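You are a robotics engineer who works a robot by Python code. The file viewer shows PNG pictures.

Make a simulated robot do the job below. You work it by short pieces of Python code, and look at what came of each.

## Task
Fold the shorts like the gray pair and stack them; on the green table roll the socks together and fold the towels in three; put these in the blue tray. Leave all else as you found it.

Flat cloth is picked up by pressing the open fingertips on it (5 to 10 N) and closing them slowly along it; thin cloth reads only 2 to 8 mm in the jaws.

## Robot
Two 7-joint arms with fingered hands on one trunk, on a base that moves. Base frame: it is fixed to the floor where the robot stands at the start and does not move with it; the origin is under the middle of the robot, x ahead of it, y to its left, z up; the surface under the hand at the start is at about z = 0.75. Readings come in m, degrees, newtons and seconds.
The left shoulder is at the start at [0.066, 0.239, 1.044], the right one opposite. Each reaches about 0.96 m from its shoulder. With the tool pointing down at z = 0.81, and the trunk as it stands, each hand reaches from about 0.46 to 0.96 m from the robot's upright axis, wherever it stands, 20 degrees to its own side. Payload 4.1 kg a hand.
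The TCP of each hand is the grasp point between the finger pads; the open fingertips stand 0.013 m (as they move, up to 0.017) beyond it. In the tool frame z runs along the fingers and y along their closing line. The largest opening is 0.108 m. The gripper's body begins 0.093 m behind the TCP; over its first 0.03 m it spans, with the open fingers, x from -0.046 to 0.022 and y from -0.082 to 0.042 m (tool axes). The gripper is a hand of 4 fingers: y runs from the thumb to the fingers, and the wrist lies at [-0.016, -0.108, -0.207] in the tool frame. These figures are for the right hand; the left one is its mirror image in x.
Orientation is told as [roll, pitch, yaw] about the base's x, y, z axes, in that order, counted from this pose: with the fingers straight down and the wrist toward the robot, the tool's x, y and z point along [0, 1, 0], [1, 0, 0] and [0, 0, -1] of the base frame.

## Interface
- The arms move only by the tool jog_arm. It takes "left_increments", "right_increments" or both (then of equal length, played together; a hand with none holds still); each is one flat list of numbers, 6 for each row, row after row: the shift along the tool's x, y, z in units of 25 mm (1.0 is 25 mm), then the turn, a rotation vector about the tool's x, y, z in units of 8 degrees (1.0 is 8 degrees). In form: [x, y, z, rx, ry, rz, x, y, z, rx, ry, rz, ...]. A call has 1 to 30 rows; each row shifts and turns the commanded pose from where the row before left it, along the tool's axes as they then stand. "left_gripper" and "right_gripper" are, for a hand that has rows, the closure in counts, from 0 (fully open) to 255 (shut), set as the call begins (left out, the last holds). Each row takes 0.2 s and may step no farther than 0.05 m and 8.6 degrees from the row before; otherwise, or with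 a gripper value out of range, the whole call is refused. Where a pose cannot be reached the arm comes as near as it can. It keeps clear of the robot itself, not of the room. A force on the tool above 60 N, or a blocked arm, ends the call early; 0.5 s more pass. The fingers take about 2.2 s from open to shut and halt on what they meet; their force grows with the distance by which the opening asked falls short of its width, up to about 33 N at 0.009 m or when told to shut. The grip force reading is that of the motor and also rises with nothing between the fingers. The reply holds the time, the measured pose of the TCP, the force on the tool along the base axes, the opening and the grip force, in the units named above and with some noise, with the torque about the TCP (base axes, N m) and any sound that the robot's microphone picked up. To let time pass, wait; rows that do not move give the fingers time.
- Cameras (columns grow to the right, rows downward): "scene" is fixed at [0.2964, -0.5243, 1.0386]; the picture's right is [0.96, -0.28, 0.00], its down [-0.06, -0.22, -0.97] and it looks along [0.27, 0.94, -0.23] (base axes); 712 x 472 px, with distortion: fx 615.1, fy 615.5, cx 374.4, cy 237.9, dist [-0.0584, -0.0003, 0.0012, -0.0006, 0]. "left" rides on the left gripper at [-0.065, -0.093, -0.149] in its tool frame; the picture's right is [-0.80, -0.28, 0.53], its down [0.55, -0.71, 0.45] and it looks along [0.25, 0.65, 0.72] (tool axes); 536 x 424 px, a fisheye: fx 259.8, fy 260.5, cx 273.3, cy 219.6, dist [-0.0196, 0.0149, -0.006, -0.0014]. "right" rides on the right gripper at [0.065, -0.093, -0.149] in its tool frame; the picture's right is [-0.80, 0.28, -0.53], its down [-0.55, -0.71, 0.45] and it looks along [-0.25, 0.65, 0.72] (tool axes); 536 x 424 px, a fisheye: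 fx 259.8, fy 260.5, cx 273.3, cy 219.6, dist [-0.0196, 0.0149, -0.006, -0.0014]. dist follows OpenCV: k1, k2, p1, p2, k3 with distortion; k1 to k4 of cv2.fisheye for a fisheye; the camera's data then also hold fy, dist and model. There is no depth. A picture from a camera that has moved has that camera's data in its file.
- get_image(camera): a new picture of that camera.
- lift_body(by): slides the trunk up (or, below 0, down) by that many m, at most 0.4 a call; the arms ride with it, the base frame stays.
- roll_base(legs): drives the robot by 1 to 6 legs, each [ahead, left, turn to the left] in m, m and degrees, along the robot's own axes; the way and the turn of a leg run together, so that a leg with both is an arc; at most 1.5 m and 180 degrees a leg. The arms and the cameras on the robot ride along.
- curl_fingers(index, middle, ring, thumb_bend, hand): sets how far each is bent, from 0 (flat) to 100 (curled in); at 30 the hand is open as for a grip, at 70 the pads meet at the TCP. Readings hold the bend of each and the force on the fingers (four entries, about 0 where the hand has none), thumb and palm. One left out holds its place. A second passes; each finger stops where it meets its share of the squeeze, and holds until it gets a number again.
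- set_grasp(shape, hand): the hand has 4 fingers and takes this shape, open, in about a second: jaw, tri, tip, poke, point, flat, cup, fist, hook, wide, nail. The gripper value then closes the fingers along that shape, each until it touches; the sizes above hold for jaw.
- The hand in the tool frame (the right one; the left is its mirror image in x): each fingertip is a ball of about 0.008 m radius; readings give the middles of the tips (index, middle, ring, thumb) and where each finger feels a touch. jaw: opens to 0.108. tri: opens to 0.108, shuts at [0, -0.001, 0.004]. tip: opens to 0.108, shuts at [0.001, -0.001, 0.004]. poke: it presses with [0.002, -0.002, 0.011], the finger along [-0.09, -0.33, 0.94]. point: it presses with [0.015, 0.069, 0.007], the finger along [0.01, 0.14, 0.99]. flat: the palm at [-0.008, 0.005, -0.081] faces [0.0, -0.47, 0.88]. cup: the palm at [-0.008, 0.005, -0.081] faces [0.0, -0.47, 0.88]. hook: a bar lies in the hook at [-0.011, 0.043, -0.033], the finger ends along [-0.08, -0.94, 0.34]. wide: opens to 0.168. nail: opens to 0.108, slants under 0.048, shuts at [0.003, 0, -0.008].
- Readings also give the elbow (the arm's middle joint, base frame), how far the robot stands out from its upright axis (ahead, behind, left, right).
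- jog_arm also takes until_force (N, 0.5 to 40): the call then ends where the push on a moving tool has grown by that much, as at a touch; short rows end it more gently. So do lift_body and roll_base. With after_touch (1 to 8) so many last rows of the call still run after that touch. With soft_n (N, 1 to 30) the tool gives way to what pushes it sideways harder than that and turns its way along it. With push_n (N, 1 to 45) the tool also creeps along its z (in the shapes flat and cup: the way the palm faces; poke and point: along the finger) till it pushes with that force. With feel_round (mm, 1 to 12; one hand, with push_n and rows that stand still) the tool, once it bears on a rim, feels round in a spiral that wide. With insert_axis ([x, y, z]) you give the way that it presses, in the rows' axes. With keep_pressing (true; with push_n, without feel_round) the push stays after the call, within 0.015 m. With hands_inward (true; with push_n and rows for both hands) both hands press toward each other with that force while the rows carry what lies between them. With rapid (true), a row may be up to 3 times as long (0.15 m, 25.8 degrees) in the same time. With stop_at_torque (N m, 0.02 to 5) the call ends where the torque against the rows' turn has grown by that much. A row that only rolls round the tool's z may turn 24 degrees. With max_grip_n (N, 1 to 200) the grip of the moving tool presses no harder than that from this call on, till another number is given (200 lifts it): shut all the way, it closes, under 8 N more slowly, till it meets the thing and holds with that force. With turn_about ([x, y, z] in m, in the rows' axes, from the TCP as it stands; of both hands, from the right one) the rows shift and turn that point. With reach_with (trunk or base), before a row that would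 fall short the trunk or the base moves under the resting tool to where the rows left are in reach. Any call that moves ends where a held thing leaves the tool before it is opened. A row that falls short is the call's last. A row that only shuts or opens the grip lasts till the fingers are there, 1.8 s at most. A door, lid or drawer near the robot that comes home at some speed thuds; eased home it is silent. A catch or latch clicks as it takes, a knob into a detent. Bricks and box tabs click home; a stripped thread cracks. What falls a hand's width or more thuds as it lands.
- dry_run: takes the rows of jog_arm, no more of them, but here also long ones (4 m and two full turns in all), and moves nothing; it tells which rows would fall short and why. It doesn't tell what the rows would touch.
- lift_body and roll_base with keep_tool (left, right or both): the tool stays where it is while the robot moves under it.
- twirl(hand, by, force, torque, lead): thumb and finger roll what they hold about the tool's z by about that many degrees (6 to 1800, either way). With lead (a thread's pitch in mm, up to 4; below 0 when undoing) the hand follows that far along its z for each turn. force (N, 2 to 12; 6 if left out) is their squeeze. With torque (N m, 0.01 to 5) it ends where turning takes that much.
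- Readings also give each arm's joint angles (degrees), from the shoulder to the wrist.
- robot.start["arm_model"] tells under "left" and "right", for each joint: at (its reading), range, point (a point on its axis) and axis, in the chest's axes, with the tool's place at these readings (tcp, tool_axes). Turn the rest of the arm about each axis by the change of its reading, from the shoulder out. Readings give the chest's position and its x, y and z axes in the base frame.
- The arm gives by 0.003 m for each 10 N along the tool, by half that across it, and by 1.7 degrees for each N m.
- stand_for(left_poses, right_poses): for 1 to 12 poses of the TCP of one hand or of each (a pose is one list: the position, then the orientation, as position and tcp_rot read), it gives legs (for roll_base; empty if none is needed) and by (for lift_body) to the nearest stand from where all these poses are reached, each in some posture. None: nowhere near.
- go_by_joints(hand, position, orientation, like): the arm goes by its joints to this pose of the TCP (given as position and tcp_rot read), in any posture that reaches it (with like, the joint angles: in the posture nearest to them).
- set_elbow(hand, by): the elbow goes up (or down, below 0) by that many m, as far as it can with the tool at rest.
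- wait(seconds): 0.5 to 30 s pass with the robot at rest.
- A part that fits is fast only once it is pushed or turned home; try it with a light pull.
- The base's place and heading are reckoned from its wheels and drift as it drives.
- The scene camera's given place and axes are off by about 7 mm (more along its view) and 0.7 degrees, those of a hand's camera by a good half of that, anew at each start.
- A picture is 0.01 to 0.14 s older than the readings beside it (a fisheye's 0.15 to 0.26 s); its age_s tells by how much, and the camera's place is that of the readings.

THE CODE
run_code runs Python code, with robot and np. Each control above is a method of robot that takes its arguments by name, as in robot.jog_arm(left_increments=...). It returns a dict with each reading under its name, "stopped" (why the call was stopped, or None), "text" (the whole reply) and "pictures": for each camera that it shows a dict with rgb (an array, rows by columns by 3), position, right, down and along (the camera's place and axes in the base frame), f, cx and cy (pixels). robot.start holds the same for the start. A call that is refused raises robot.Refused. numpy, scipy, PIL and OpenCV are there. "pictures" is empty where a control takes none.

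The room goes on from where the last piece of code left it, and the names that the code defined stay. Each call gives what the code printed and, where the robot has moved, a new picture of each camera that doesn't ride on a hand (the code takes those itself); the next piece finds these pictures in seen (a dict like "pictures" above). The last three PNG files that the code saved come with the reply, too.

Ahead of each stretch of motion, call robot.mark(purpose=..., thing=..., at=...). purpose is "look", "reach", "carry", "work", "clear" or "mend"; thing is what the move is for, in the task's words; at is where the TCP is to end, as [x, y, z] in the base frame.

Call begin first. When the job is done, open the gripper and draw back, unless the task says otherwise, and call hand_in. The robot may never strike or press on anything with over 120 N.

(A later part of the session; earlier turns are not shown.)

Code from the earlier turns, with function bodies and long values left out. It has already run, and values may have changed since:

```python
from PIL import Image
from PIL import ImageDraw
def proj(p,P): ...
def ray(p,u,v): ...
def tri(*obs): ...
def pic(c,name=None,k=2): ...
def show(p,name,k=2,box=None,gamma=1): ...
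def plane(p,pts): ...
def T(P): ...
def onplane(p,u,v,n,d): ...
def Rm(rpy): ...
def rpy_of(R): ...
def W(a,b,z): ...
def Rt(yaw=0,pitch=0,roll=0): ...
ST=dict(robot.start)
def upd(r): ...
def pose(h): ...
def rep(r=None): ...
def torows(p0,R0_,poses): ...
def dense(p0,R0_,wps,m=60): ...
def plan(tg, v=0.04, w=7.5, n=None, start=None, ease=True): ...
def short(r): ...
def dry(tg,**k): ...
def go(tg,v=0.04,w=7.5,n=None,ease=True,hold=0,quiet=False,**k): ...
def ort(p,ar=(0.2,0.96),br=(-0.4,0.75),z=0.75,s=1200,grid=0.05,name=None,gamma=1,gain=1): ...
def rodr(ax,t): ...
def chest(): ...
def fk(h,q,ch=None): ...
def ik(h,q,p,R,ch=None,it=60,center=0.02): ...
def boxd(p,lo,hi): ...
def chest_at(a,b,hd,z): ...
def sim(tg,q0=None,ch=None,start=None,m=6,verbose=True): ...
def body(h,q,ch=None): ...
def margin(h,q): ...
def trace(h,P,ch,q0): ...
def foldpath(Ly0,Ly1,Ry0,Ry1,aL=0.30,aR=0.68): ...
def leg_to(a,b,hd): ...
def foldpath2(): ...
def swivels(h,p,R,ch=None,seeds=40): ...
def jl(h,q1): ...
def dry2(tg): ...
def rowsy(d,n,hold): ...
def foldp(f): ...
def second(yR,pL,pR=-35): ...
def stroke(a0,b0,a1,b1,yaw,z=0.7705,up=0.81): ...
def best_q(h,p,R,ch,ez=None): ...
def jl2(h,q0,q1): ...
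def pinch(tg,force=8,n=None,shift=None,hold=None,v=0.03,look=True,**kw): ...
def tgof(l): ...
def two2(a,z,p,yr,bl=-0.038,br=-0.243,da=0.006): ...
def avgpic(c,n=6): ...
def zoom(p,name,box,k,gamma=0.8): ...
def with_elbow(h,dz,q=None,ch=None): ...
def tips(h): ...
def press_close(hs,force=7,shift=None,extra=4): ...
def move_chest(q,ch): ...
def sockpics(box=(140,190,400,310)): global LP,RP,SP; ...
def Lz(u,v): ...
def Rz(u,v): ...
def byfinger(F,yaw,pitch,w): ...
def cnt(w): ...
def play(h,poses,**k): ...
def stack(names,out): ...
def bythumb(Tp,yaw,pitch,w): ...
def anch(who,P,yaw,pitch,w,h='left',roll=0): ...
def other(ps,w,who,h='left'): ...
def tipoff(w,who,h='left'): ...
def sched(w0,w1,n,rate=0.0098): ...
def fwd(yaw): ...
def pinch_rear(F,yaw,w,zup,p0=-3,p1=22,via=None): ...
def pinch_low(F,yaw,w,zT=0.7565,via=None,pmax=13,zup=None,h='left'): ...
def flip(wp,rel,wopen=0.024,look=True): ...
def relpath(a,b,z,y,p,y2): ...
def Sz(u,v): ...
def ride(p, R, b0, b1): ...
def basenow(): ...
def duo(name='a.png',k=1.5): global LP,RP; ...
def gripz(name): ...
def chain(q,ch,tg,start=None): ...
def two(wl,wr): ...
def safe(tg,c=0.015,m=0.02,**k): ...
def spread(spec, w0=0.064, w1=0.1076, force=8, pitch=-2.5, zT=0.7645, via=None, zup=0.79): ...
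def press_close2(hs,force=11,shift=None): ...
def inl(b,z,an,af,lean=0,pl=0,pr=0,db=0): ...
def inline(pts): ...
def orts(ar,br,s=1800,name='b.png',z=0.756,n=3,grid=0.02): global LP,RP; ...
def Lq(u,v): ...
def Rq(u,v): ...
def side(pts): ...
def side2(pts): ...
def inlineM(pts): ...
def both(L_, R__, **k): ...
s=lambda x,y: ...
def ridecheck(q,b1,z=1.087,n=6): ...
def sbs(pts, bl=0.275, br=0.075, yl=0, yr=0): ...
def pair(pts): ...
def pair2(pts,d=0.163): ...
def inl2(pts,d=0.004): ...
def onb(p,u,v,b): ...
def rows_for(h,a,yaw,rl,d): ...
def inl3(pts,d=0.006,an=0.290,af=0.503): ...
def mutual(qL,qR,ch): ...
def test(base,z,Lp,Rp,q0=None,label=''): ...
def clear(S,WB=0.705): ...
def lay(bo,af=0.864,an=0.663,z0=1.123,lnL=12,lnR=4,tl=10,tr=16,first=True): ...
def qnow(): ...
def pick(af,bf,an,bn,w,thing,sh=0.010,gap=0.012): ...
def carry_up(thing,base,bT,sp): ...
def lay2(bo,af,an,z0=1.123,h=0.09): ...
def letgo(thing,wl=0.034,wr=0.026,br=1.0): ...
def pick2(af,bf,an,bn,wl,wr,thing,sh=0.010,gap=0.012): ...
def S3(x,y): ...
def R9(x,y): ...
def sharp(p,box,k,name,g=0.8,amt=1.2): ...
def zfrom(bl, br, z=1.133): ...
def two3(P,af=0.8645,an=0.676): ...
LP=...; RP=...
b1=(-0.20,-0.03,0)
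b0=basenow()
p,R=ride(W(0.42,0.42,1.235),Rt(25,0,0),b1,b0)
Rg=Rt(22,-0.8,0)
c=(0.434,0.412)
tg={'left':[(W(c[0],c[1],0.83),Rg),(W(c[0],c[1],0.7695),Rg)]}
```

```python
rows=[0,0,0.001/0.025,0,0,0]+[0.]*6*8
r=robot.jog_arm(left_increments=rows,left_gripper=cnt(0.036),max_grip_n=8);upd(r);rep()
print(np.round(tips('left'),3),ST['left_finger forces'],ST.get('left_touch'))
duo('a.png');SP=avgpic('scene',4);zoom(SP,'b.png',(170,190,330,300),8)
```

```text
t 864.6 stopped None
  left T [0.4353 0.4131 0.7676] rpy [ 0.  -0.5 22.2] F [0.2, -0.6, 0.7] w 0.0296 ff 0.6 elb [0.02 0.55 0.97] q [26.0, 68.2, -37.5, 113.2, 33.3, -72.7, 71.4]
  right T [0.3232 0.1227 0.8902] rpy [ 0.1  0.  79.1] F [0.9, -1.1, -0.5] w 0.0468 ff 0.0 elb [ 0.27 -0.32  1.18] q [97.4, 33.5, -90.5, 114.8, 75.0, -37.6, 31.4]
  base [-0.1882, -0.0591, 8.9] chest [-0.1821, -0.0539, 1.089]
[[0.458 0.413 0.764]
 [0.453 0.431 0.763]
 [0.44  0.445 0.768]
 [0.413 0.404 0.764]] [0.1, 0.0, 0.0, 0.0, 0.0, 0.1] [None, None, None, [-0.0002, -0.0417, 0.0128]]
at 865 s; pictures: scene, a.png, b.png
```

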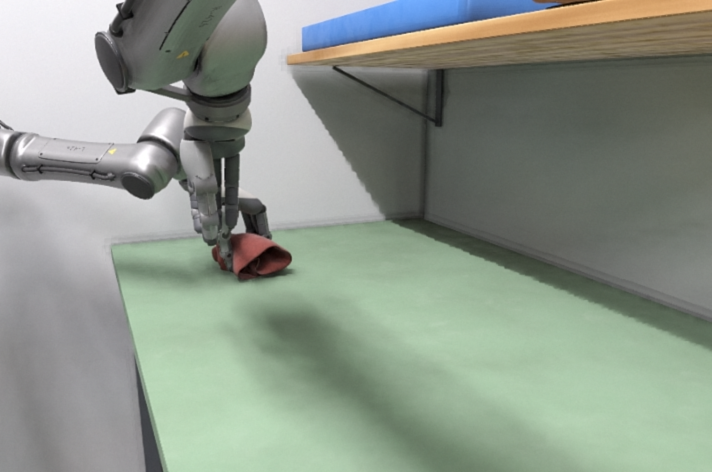

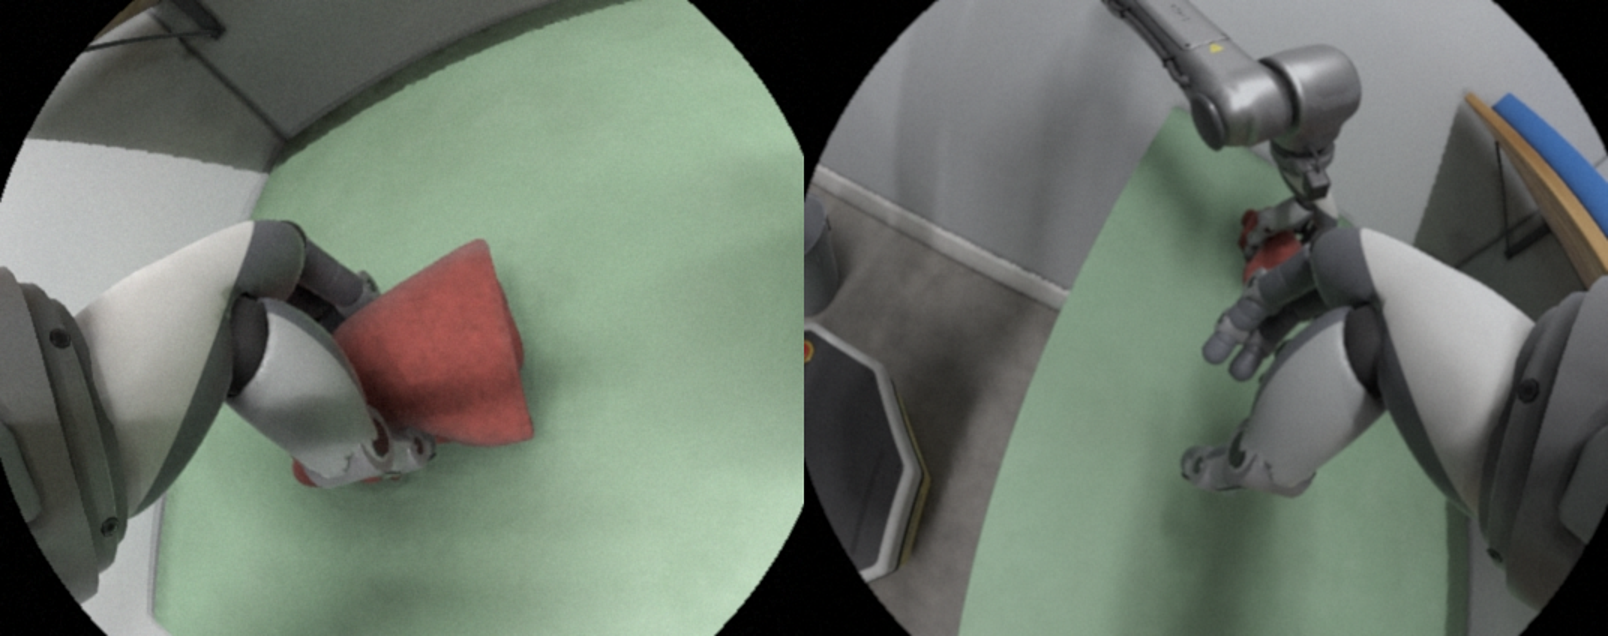

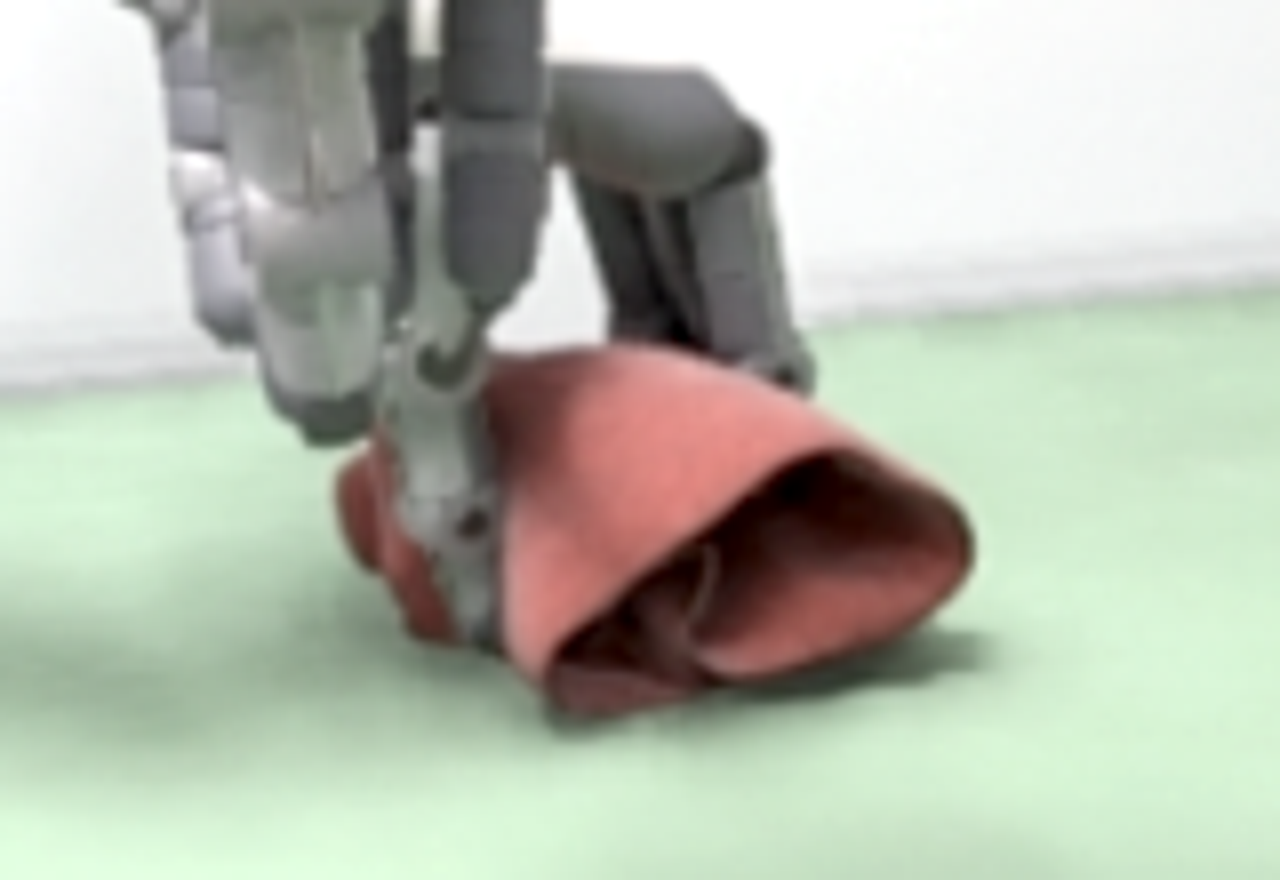

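```python
r=robot.jog_arm(left_increments=[0.]*6*3,left_gripper=cnt(0.024));upd(r);print(ST['left_gripper_width'],ST['left_finger_force'],ST['left_finger forces'])
robot.mark(purpose='carry',thing='rolled socks',at=W(0.75,0.57,1.145).tolist())
go({'left':[(W(0.435,0.413,0.812),Rg)]},v=0.01)
print(np.round(tips('left'),3),ST['left_finger forces'])
duo('a.png');SP=avgpic('scene',4);zoom(SP,'b.png',(170,180,330,290),8)
```

```text
0.0222 1.6 [0.0, 0.0, 0.1, 0.1, 0.0, 0.0]
t 867.6 stopped None
  left T [0.4344 0.4133 0.8123] rpy [ 0.  -1.2 21.8] F [-0.4, -0.4, 0.8] w 0.0207 ff 0.4 elb [0.03 0.56 0.99] q [28.6, 71.9, -35.9, 116.7, 37.9, -75.1, 71.3]
  right T [0.3233 0.1228 0.8902] rpy [ 0.1  0.  79.1] F [0.9, -0.8, -0.1] w 0.0468 ff 0.1 elb [ 0.27 -0.32  1.18] q [97.6, 33.5, -90.4, 114.9, 75.3, -37.6, 31.3]
  base [-0.1882, -0.0591, 8.9] chest [-0.182, -0.0538, 1.0876]
[[0.453 0.411 0.808]
 [0.447 0.43  0.808]
 [0.435 0.443 0.812]
 [0.416 0.407 0.809]] [0.0, 0.1, 0.0, 0.0, 0.0, 0.1]
at 868 s; pictures: scene, a.png, b.png
```

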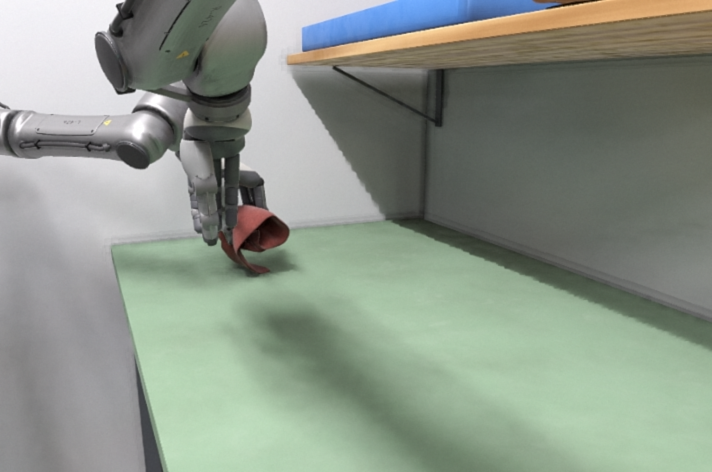

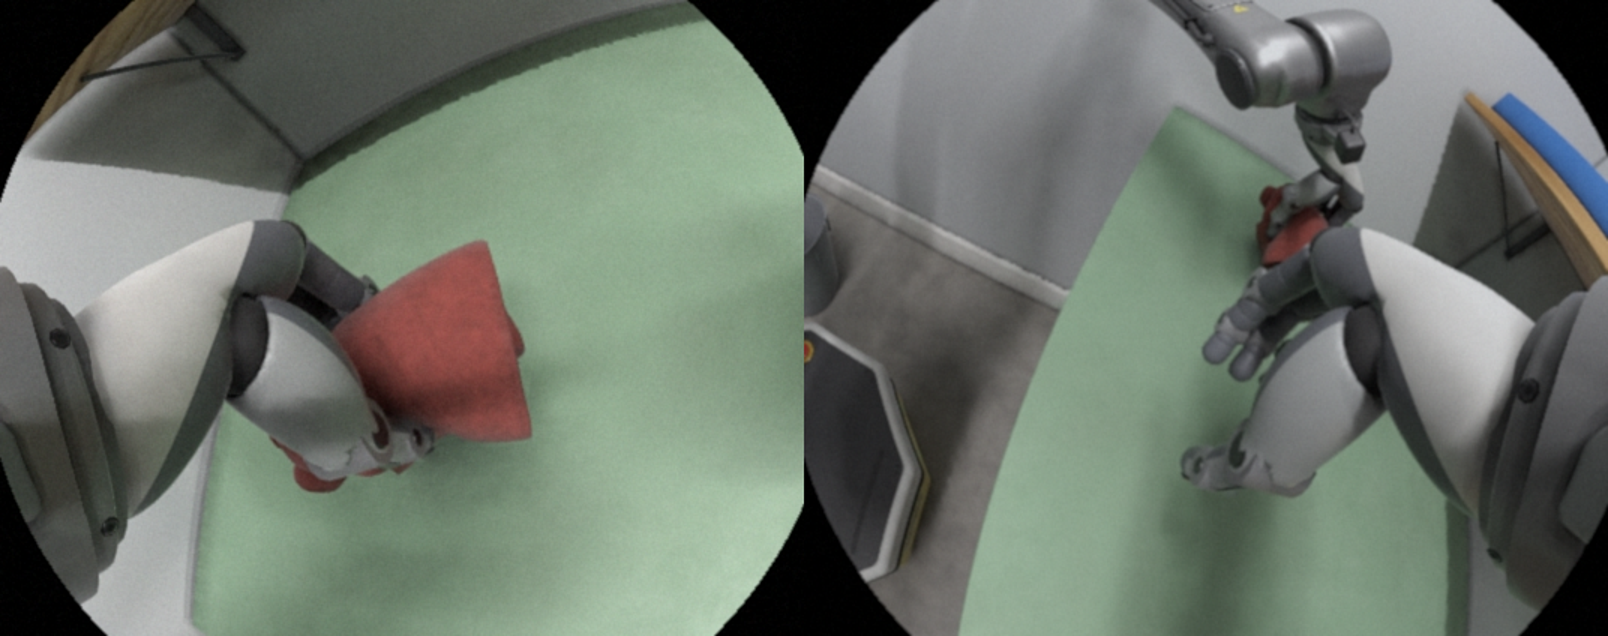

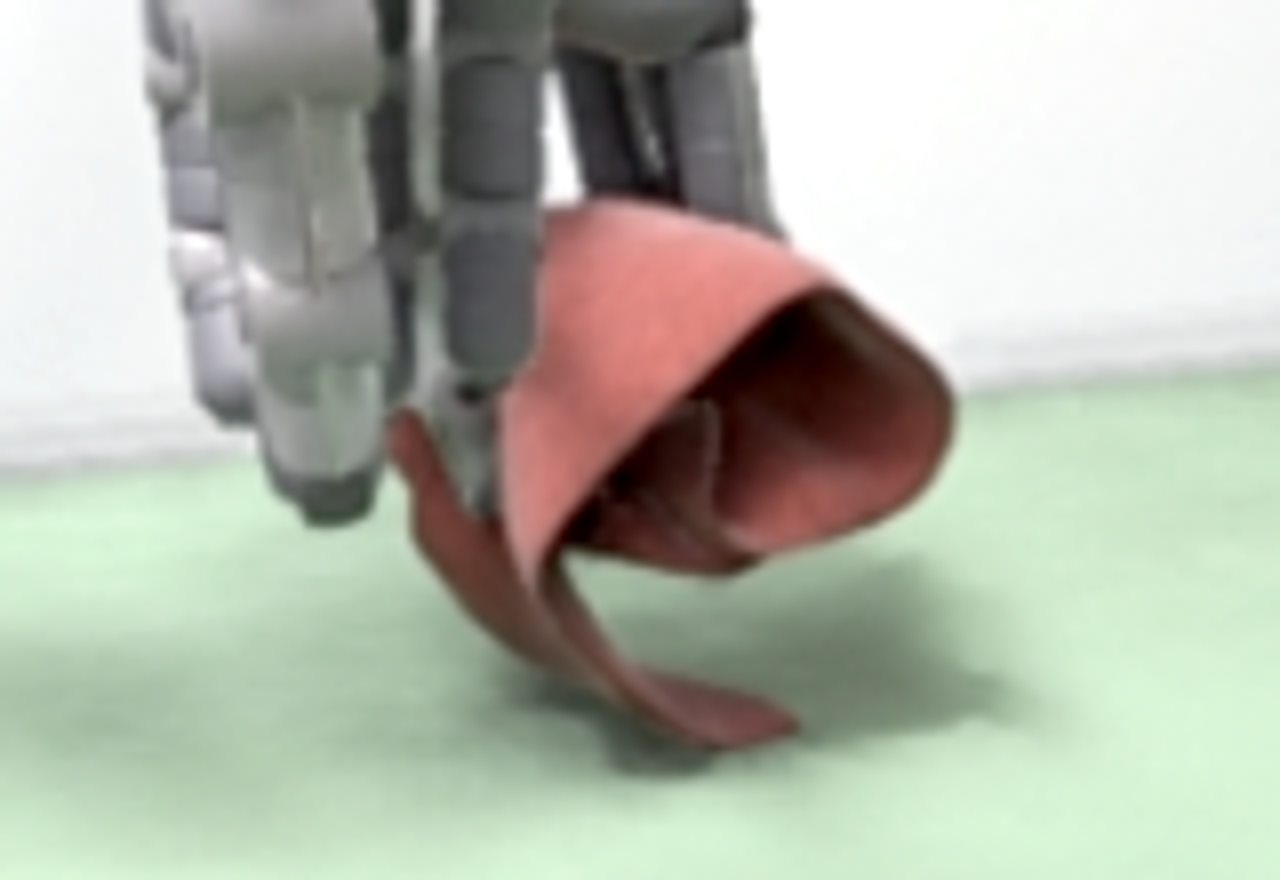

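```python
r=robot.jog_arm(left_increments=[0.]*6*3,left_gripper=cnt(0.013),max_grip_n=5);upd(r);print(ST['left_gripper_width'],ST['left_finger_force'],ST['left_finger forces'],r['stopped'])
go({'left':[(W(0.43,0.415,0.86),Rg),(W(0.435,0.43,0.915),Rt(28,0,0))]},v=0.014)
print(np.round(tips('left'),3),ST['left_finger forces'])
duo('a.png');SP=avgpic('scene',4);zoom(SP,'b.png',(160,130,330,260),7)
```

```text
0.0168 5.1 [0.0, 0.0, 0.1, 0.0, 0.0, 0.0] None
t 871.2 stopped None
  left T [0.4349 0.43   0.9154] rpy [ 0.1  0.  28. ] F [-0.6, -0.7, 0.1] w 0.016 ff 5.5 elb [0.04 0.56 1.04] q [37.4, 76.5, -30.6, 117.8, 49.9, -86.9, 72.0]
  right T [0.3235 0.1221 0.8904] rpy [ 0.1  0.  79.1] F [0.6, -1.2, -0.7] w 0.0468 ff 0.1 elb [ 0.27 -0.32  1.18] q [97.6, 33.7, -90.4, 114.9, 75.3, -37.6, 31.3]
  base [-0.1882, -0.0591, 8.9] chest [-0.1819, -0.0537, 1.0876]
[[0.452 0.428 0.912]
 [0.445 0.446 0.911]
 [0.431 0.459 0.916]
 [0.419 0.421 0.912]] [0.0, 0.1, 0.1, 0.0, 0.0, 0.1]
at 872 s; pictures: scene, a.png, b.png
```

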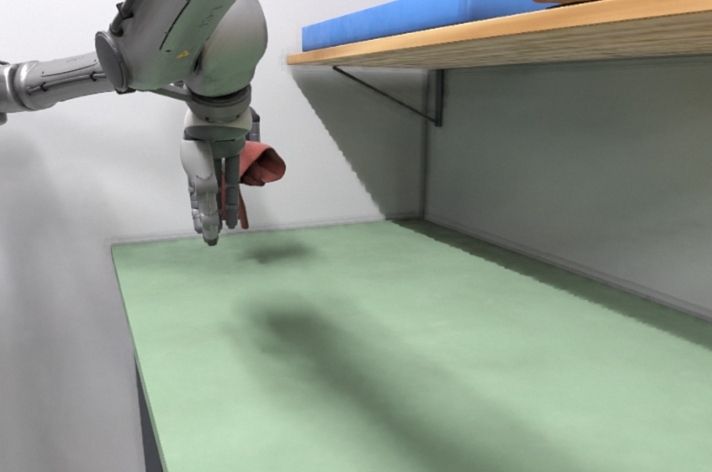

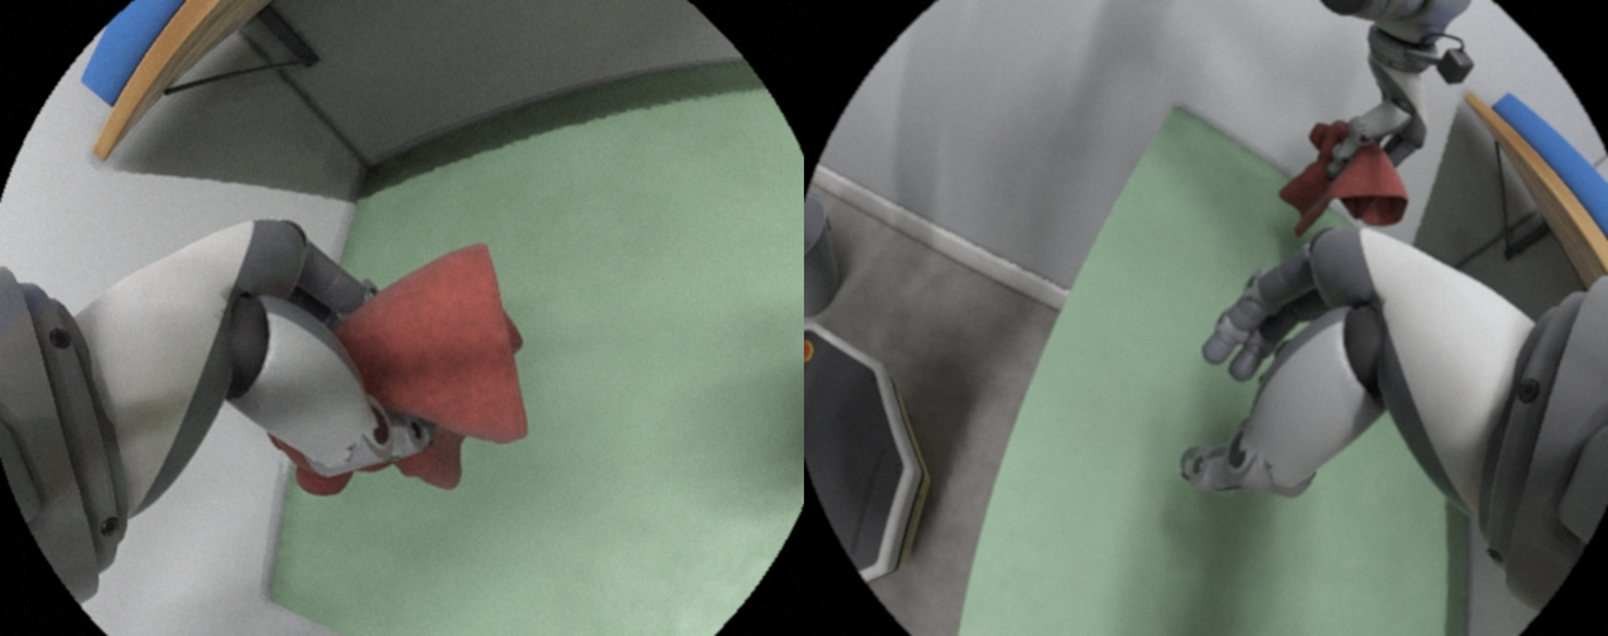

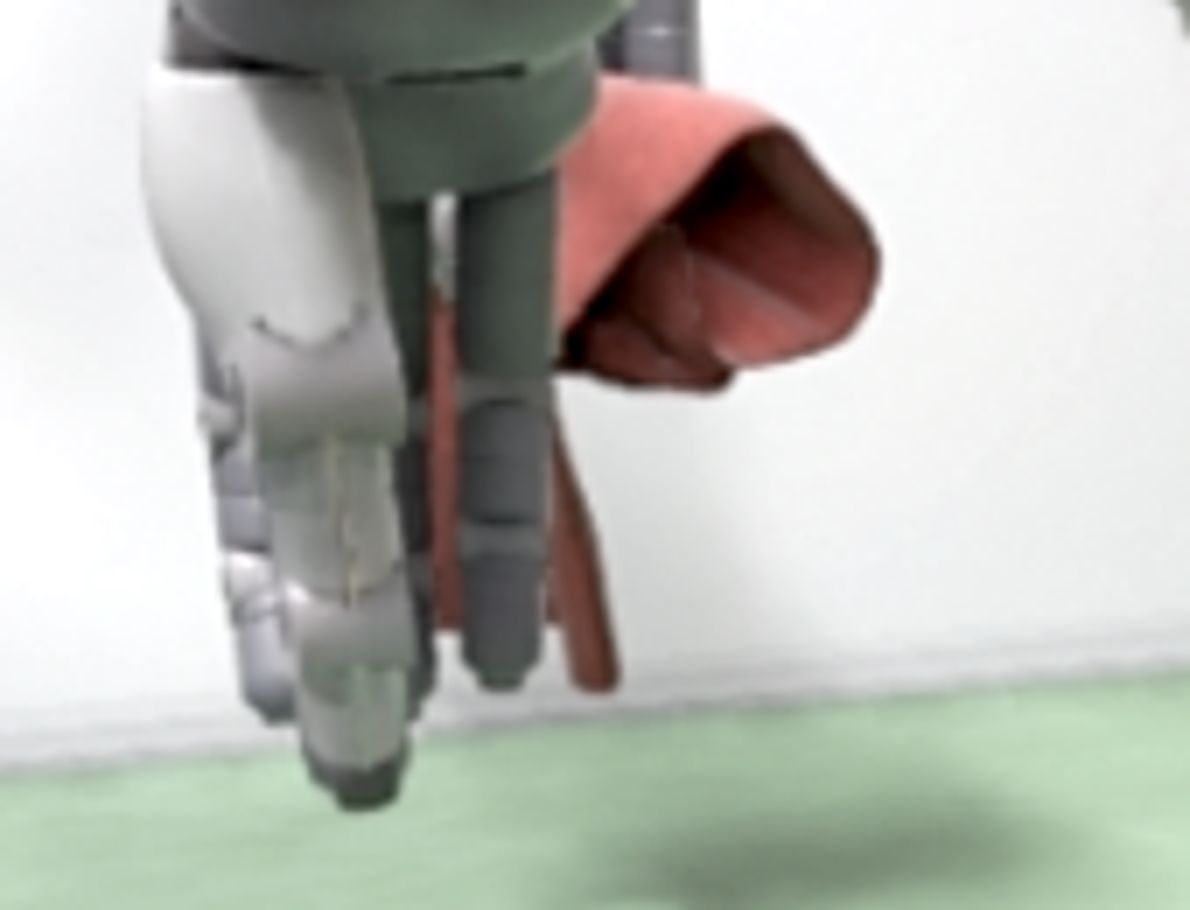

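```python
X,e=tri((SP,245.3,228.6),(RP,(1298-804)/1.5,235/1.5),(LP,455/1.5,487/1.5));print(np.round(T(X),3),e)
X,e=tri((RP,(1281-804)/1.5,192/1.5),(LP,398/1.5,465/1.5));print(np.round(T(X),3),e)
X,e=tri((SP,160+878/7,130+260/7),(LP,487/1.5,244/1.5));print('wide far',np.round(T(X),3),e)
X,e=tri((RP,(1316-804)/1.5,132/1.5),(LP,320/1.5,485/1.5));print('narrow',np.round(T(X),3),e)
RP=avgpic('right',8);sharp(RP,(305,60,420,170),9,'a.png',g=0.7,amt=0.8)
b1=basenow();chU=chest_at(*b1,1.422);b2=(0.07,0.04,5)
p,R=ride(W(0.82,0.575,1.29),Rt(40,0,0),b2,b1);print(np.round(T(p),3))
pr,Rr=ride(W(0.60,0.30,1.25),Rt(75,0,0),b2,b1);print(np.round(T(pr),3))
q3,_,_,_=sim({'left':[(W(0.45,0.435,1.28),Rt(30,0,0)),(p,R)],'right':[(W(0.33,0.15,1.24),Rt(75,0,0)),(pr,Rr)]},ch=chU,verbose=2)
ridecheck(q3,b2,z=1.422)
sim({'left':[(W(0.82,0.575,1.215),Rt(40,0,0)),(W(0.775,0.565,1.195),Rt(48,0,0)),(W(0.745,0.562,1.165),Rt(58,0,0)),(W(0.735,0.562,1.143),Rt(65,0,0))]},q0=q3,ch=chest_at(*b2,1.422),verbose=2);
```

```text
[0.432 0.434 0.82 ] [array([-5.4,  0.2]), array([ -5.8, -10.6]), array([ 17.3, -24.1])]
[0.425 0.506 0.81 ] [array([-0.9, -1.3]), array([ 1.6, -2.2])]
wide far [0.504 0.388 0.927] [array([ 2.5, -2.2]), array([0.8, 7.3])]
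narrow [0.393 0.477 0.918] [array([-0.4, -0.8]), array([ 1.4, -1.5])]
[0.601 0.435 1.29 ]
[0.357 0.182 1.25 ]
0 {'left': ([38, 77, -32, 118, 50, -86, 72], [0.04, 0.56, 1.38]), 'right': ([97, 34, -90, 115, 75, -38, 31], [0.26, -0.33, 1.51])}
1 {'left': ([46, 78, -38, 112, 54, -85, 72], [0.05, 0.55, 1.41]), 'right': ([96, 29, -86, 109, 75, -43, 34], [0.27, -0.29, 1.5])}
2 {'left': ([67, 59, -52, 75, 51, -81, 62], [0.18, 0.46, 1.41]), 'right': ([96, 24, -83, 101, 75, -47, 36], [0.27, -0.26, 1.49])}
err {'left': np.float64(0.0), 'right': np.float64(0.0)} clear {'left': (0.077, 'elbow-lwall', 0.0), 'right': (0.224, 'fing-rimF', 2.0)} mutual (np.float64(0.141), 'cam/palm', 1.0)
ride (0.064, 'fing-bwall') {'left': [0.82, 0.575, 1.29], 'right': [0.6, 0.3, 1.25]}
0 {'left': ([68, 60, -52, 75, 51, -81, 63], [0.4, 0.56, 1.42])}
1 {'left': ([63, 59, -56, 76, 49, -74, 67], [0.39, 0.56, 1.39])}
2 {'left': ([59, 63, -58, 88, 46, -80, 82], [0.36, 0.59, 1.38])}
3 {'left': ([57, 64, -61, 92, 45, -85, 95], [0.35, 0.59, 1.38])}
4 {'left': ([57, 64, -65, 92, 45, -88, 104], [0.35, 0.59, 1.37])}
err {'left': np.float64(0.0)} clear {'left': (0.012, 'fing-rimL', 3.7)} mutual (np.float64(0.065), 'wrist/fing', 4.0)
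at 872 s; pictures: a.png
```

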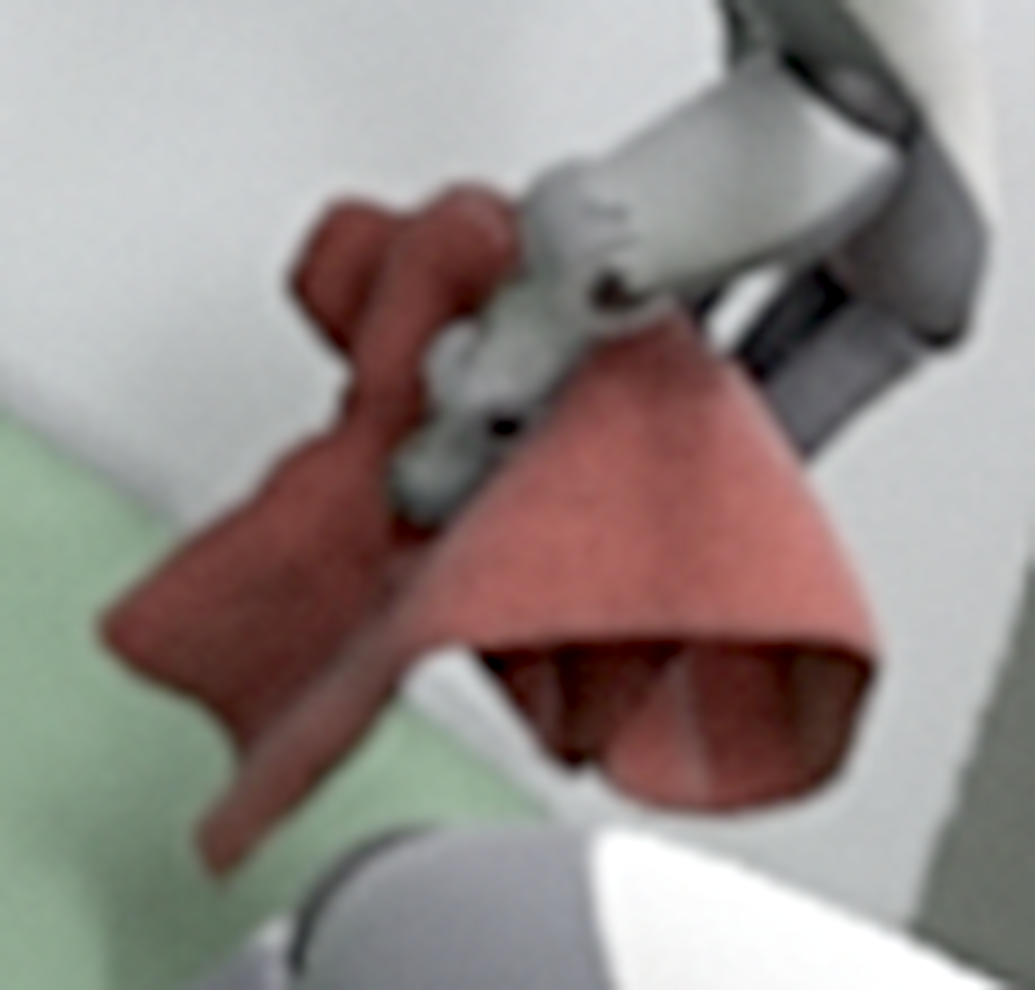

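```python
X,e=tri((SP,245.3,228.6),(RP,328.9,157.2));print('right corner',np.round(T(X),3),e,proj(LP,X)*1.5)
X,e=tri((SP,222,220.3),(RP,316.3,130.2));print('left corner',np.round(T(X),3),e,proj(LP,X)*1.5)
X,e=tri((RP,316.3,130.2),(LP,455/1.5,487/1.5));print('left corner',np.round(T(X),3),e,proj(SP,X))
LP=avgpic('left',8);sharp(LP,(170,250,370,350),7,'a.png',g=0.7,amt=0.8)
```

```text
right corner [0.433 0.393 0.83 ] [array([ 0.8, -0.8]), array([-1.1, -0. ])] [535.16593725 444.55370591]
left corner [0.404 0.443 0.835] [array([-0.4,  0.3]), array([0.4, 0.1])] [455.22863562 488.10723164]
left corner [0.405 0.444 0.833] [array([0.2, 0.2]), array([-0.3,  0.5])] [221.68717327 221.14904499]
at 872 s; pictures: a.png
```

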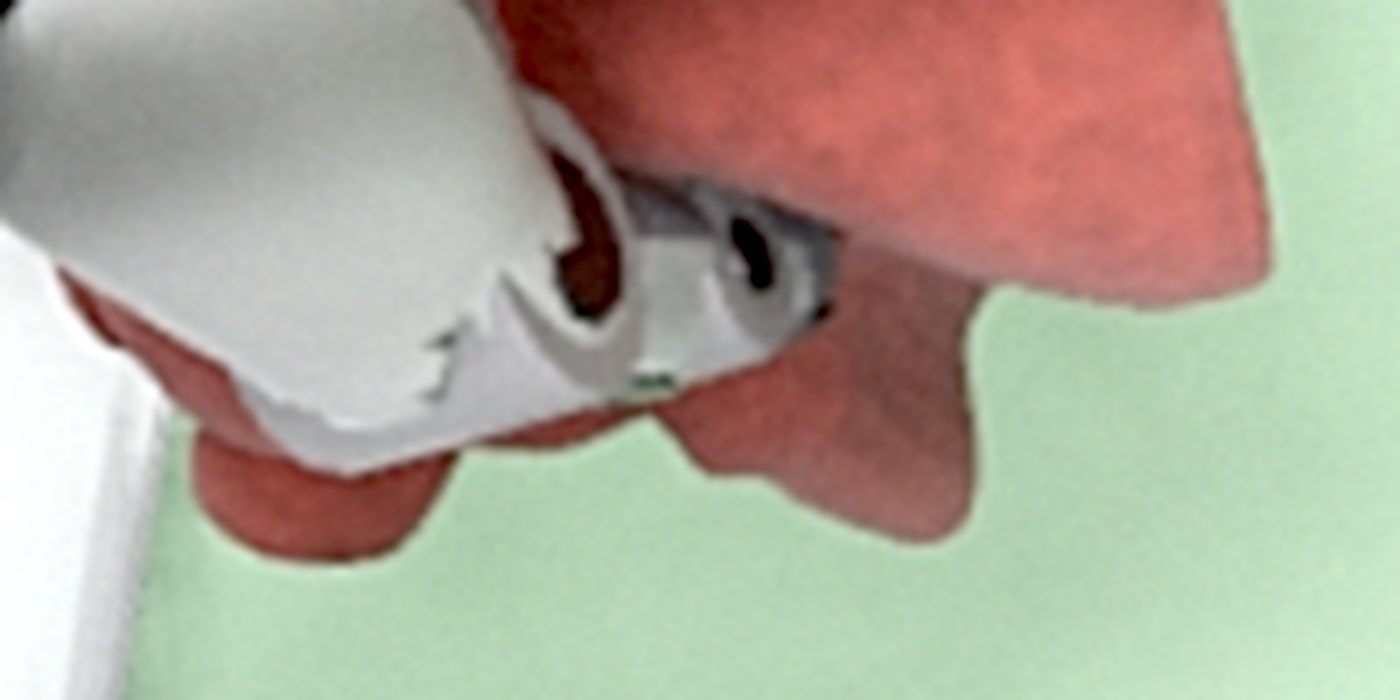

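```python
RP=pic('right');p0,R0_=pose('right')
def camat(p,R):
    c=dict(RP);M=R@R0_.T
    c['position']=p+M@(np.array(RP['position'])-p0)
    for k in('right','down','along'):c[k]=M@np.array(RP[k])
    return c
im=Image.fromarray(RP['rgb']).resize((1072,848));D=ImageDraw.Draw(im)
for i,(a,b,z,y,pt) in enumerate([(0.60,0.30,1.25,75,0),(0.60,0.30,1.25,45,0),(0.62,0.28,1.23,30,0),(0.62,0.26,1.23,45,0),(0.66,0.28,1.23,45,0),(0.66,0.25,1.22,40,0),(0.70,0.25,1.22,60,0),(0.72,0.25,1.22,75,0)]):
    c=camat(W(a,b,z),Rt(y,pt));uv=proj(c,np.array([W(0.78,0.58,1.13),W(0.78,0.58,1.2)]))*2
    D.line([tuple(uv[0]),tuple(uv[1])],fill=(255,0,0),width=3);D.text(tuple(uv[0]+3),str(i),fill=(255,255,0));print(i,np.round(T(c['position']),2))
im.save('a.png')
```

```text
0 [0.51 0.23 1.4 ]
1 [0.49 0.28 1.4 ]
2 [0.51 0.29 1.38]
3 [0.51 0.24 1.38]
4 [0.55 0.26 1.38]
5 [0.55 0.24 1.37]
6 [0.6  0.2  1.37]
7 [0.63 0.18 1.37]
at 872 s; pictures: a.png
```

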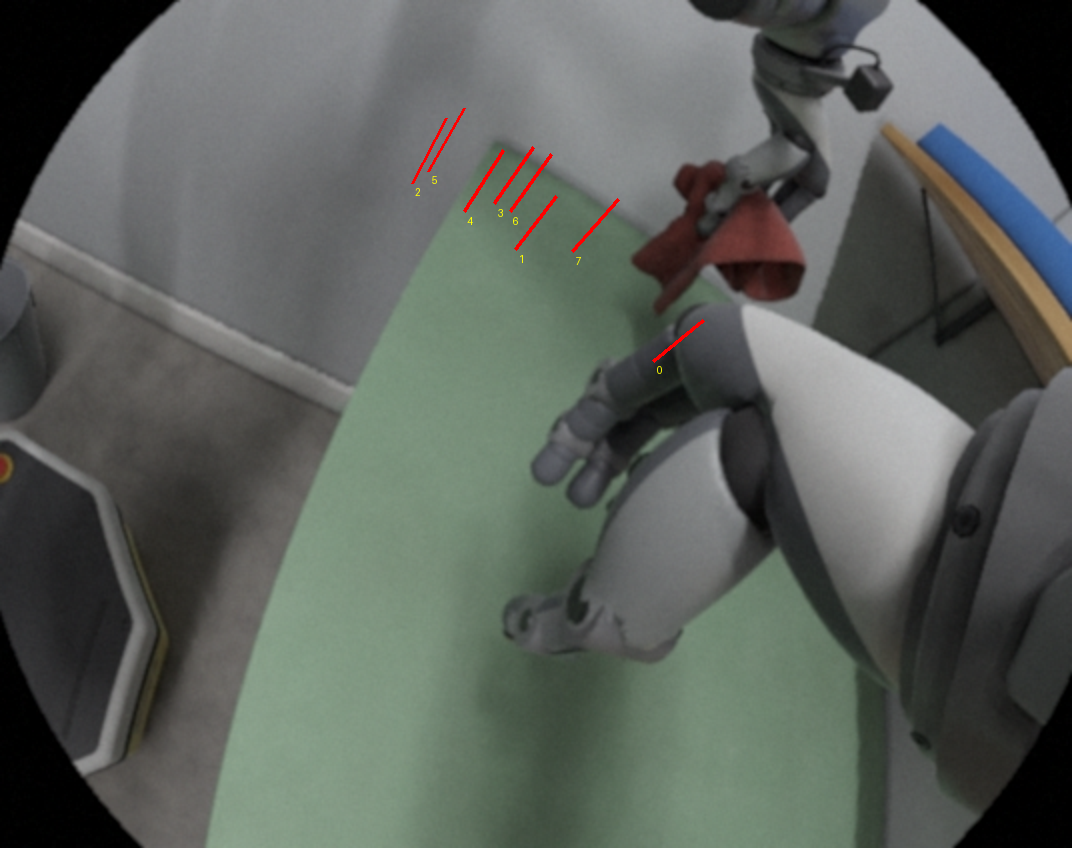

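```python
robot.mark(purpose='carry',thing='rolled socks',at=W(0.742,0.566,1.143).tolist())
r=robot.lift_body(by=1.422-ST['chest position'][2]);upd(r);print(r['stopped'])
b1=basenow();b2=(0.07,0.04,5)
p,R=ride(W(0.80,0.575,1.29),Rt(43,0,0),b2,b1);pr,Rr=ride(W(0.62,0.24,1.235),Rt(58,0,0),b2,b1)
tg={'left':[(W(0.46,0.432,1.283),Rt(30,0,0)),(p,R)],'right':[(W(0.335,0.122,1.228),Rt(74,0,0)),(pr,Rr)]}
if not r['stopped'] and safe(tg):
    go(tg,v=0.022,quiet=True)
    if not ST['stopped'] and ridecheck(qnow(),b2,z=ST['chest position'][2])>0.025:
        r=robot.roll_base(legs=[leg_to(*b2)]);upd(r)
rep();print(basenow());duo('a.png')
LP=avgpic('left',3);RP=avgpic('right',3)
I1=ort(LP,(0.56,0.98),(0.33,0.73),z=1.17,s=1800,grid=0.02,gamma=0.7);I2=ort(RP,(0.56,0.98),(0.33,0.73),z=1.17,s=1800,grid=0.02,gamma=0.7)
Image.fromarray(np.hstack([np.array(I1),np.array(I2)])).save('b.png')
```

```text
None
err {'left': np.float64(0.0), 'right': np.float64(0.0)} clear {'left': (0.071, 'elbow-lwall', 0.0), 'right': (0.195, 'fing-rimF', 2.0)} mutual (np.float64(0.152), 'cam/palm', 0.0)
ride (0.064, 'elbow-lwall') {'left': [0.788, 0.566, 1.299], 'right': [0.609, 0.233, 1.242]}
t 881.7 stopped None
  left T [0.8135 0.5676 1.2903] rpy [-0.1  0.1 42.6] F [0.3, 0.8, 1.6] w 0.0133 ff 1.1 elb [0.4  0.57 1.38] q [61.0, 59.3, -41.0, 83.7, 45.0, -90.6, 65.1]
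  right T [0.6311 0.2346 1.2355] rpy [-0.1  0.2 57.8] F [-0.8, -1.4, -0.4] w 0.0468 ff 0.0 elb [ 0.57 -0.21  1.5 ] q [96.3, 32.3, -88.8, 113.0, 60.4, -50.6, 61.7]
  base [0.0726, 0.0539, 14.0] chest [0.0806, 0.0578, 1.4198]
(np.float64(0.08028368886088882), np.float64(0.041599270461006845), 4.800000000000001)
at 882 s; pictures: scene, a.png, b.png
```

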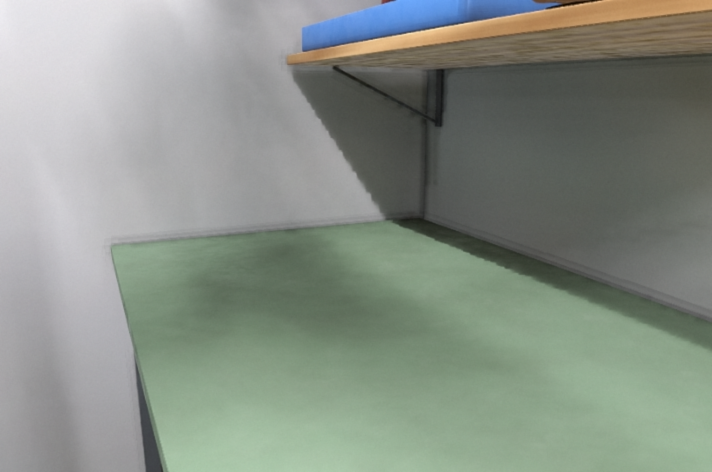

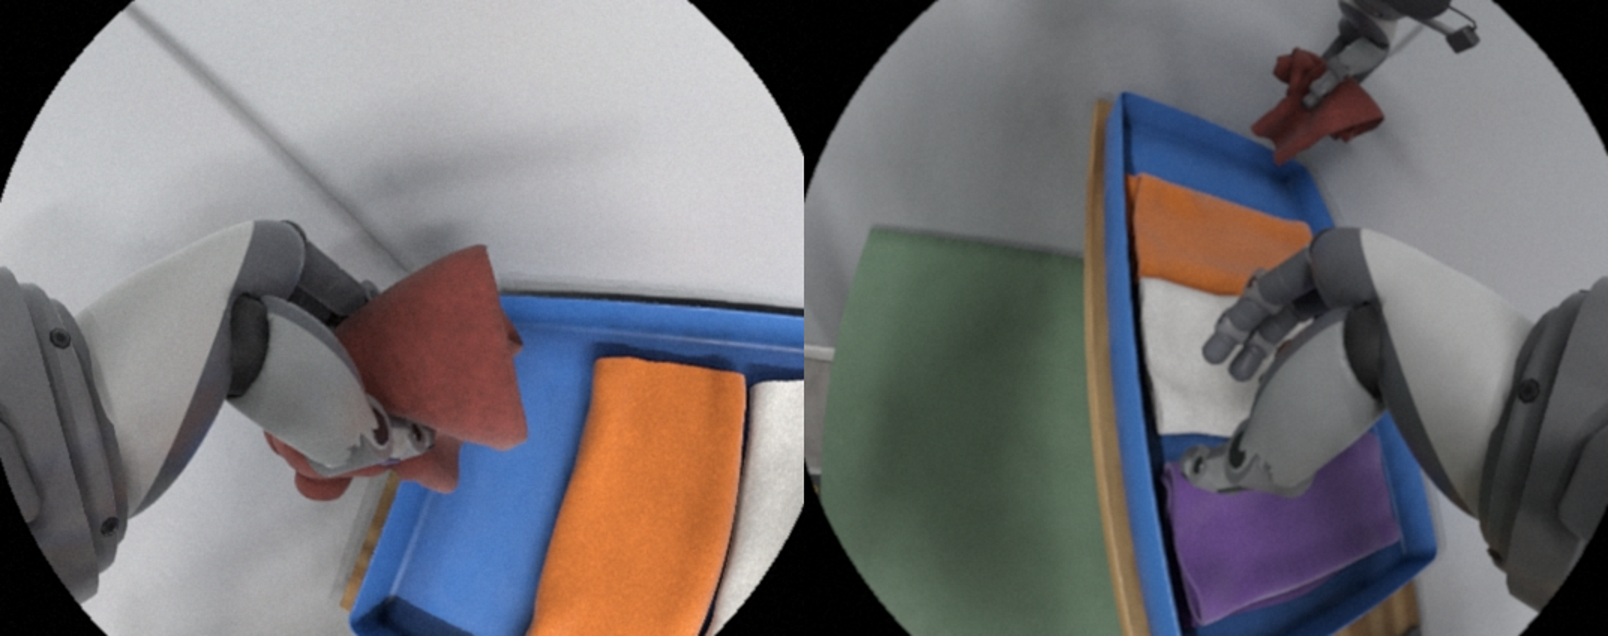

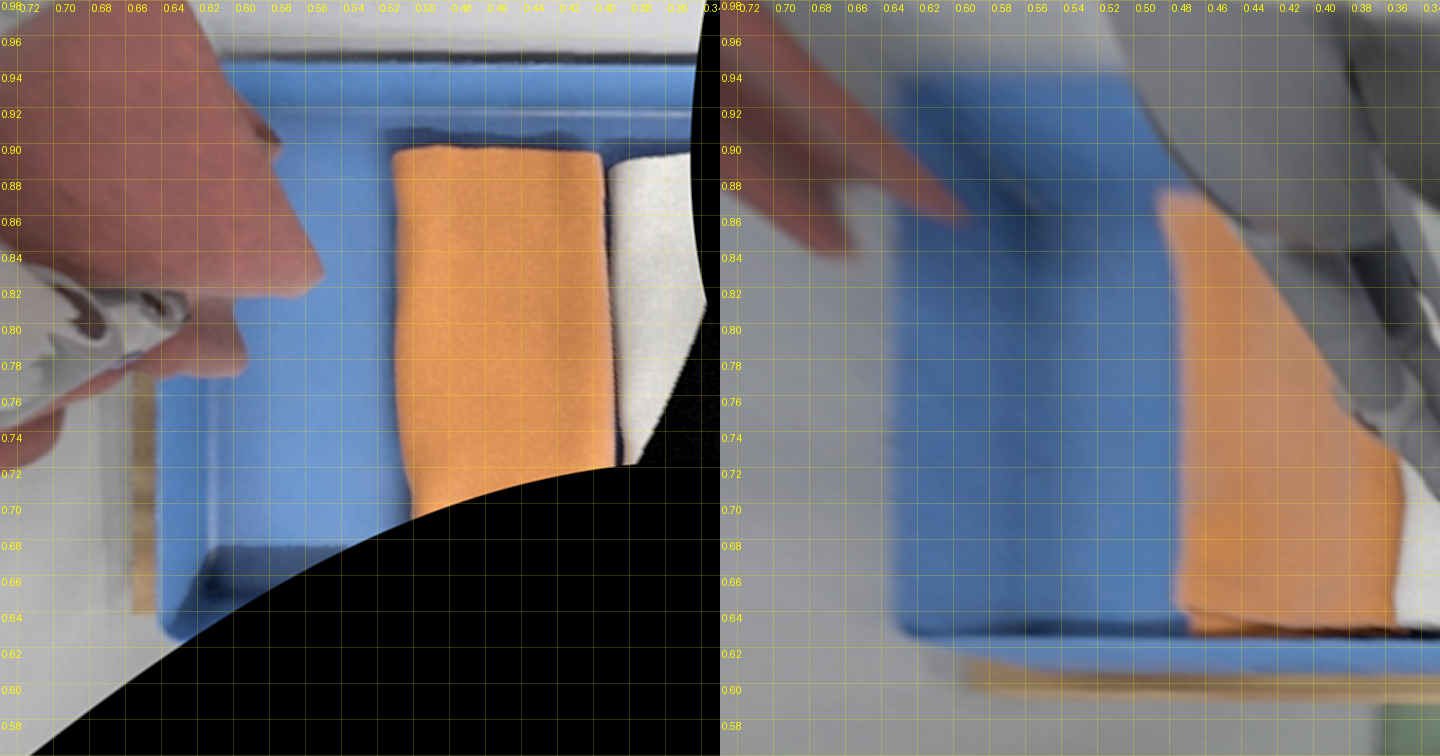

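```python
def LS(P): return {'left':[(W(a,b,z),Rt(y,pt)) for a,b,z,y,pt in P]}
S1_=[(0.818,0.592,1.245,45,0),(0.815,0.598,1.208,46,0),(0.78,0.578,1.195,49,-1)]
S2_=[(0.76,0.567,1.177,56,-3),(0.75,0.563,1.158,64,-4),(0.747,0.563,1.144,70,-4)]
if safe(LS(S1_+S2_),c=0.008):
    go(LS(S1_),v=0.014)
    RP=avgpic('right',10);LP=avgpic('left',6)
    sharp(RP,(240,30,400,160),8,'a.png',g=0.6,amt=0.8);sharp(LP,(130,140,430,400),4,'b.png',g=0.7,amt=0.6)
```

```text
err {'left': np.float64(0.0)} clear {'left': (0.012, 'fing-rimL', 5.3)} mutual (np.float64(0.115), 'wrist/fing', 6.0)
t 884.6 stopped None
  left T [0.7788 0.5771 1.1956] rpy [-0.2 -1.2 49.1] F [-0.7, -0.6, -0.7] w 0.0133 ff 0.5 elb [0.36 0.59 1.33] q [49.3, 60.0, -41.6, 90.7, 37.7, -88.1, 76.9]
  right T [0.6299 0.2342 1.2363] rpy [-0.1  0.1 57.8] F [0.1, -1.0, 0.2] w 0.0468 ff 0.1 elb [ 0.57 -0.21  1.5 ] q [96.4, 32.3, -88.7, 113.0, 60.5, -50.6, 61.6]
  base [0.0726, 0.0539, 14.0] chest [0.0791, 0.0572, 1.4195]
at 885 s; pictures: scene, a.png, b.png
```

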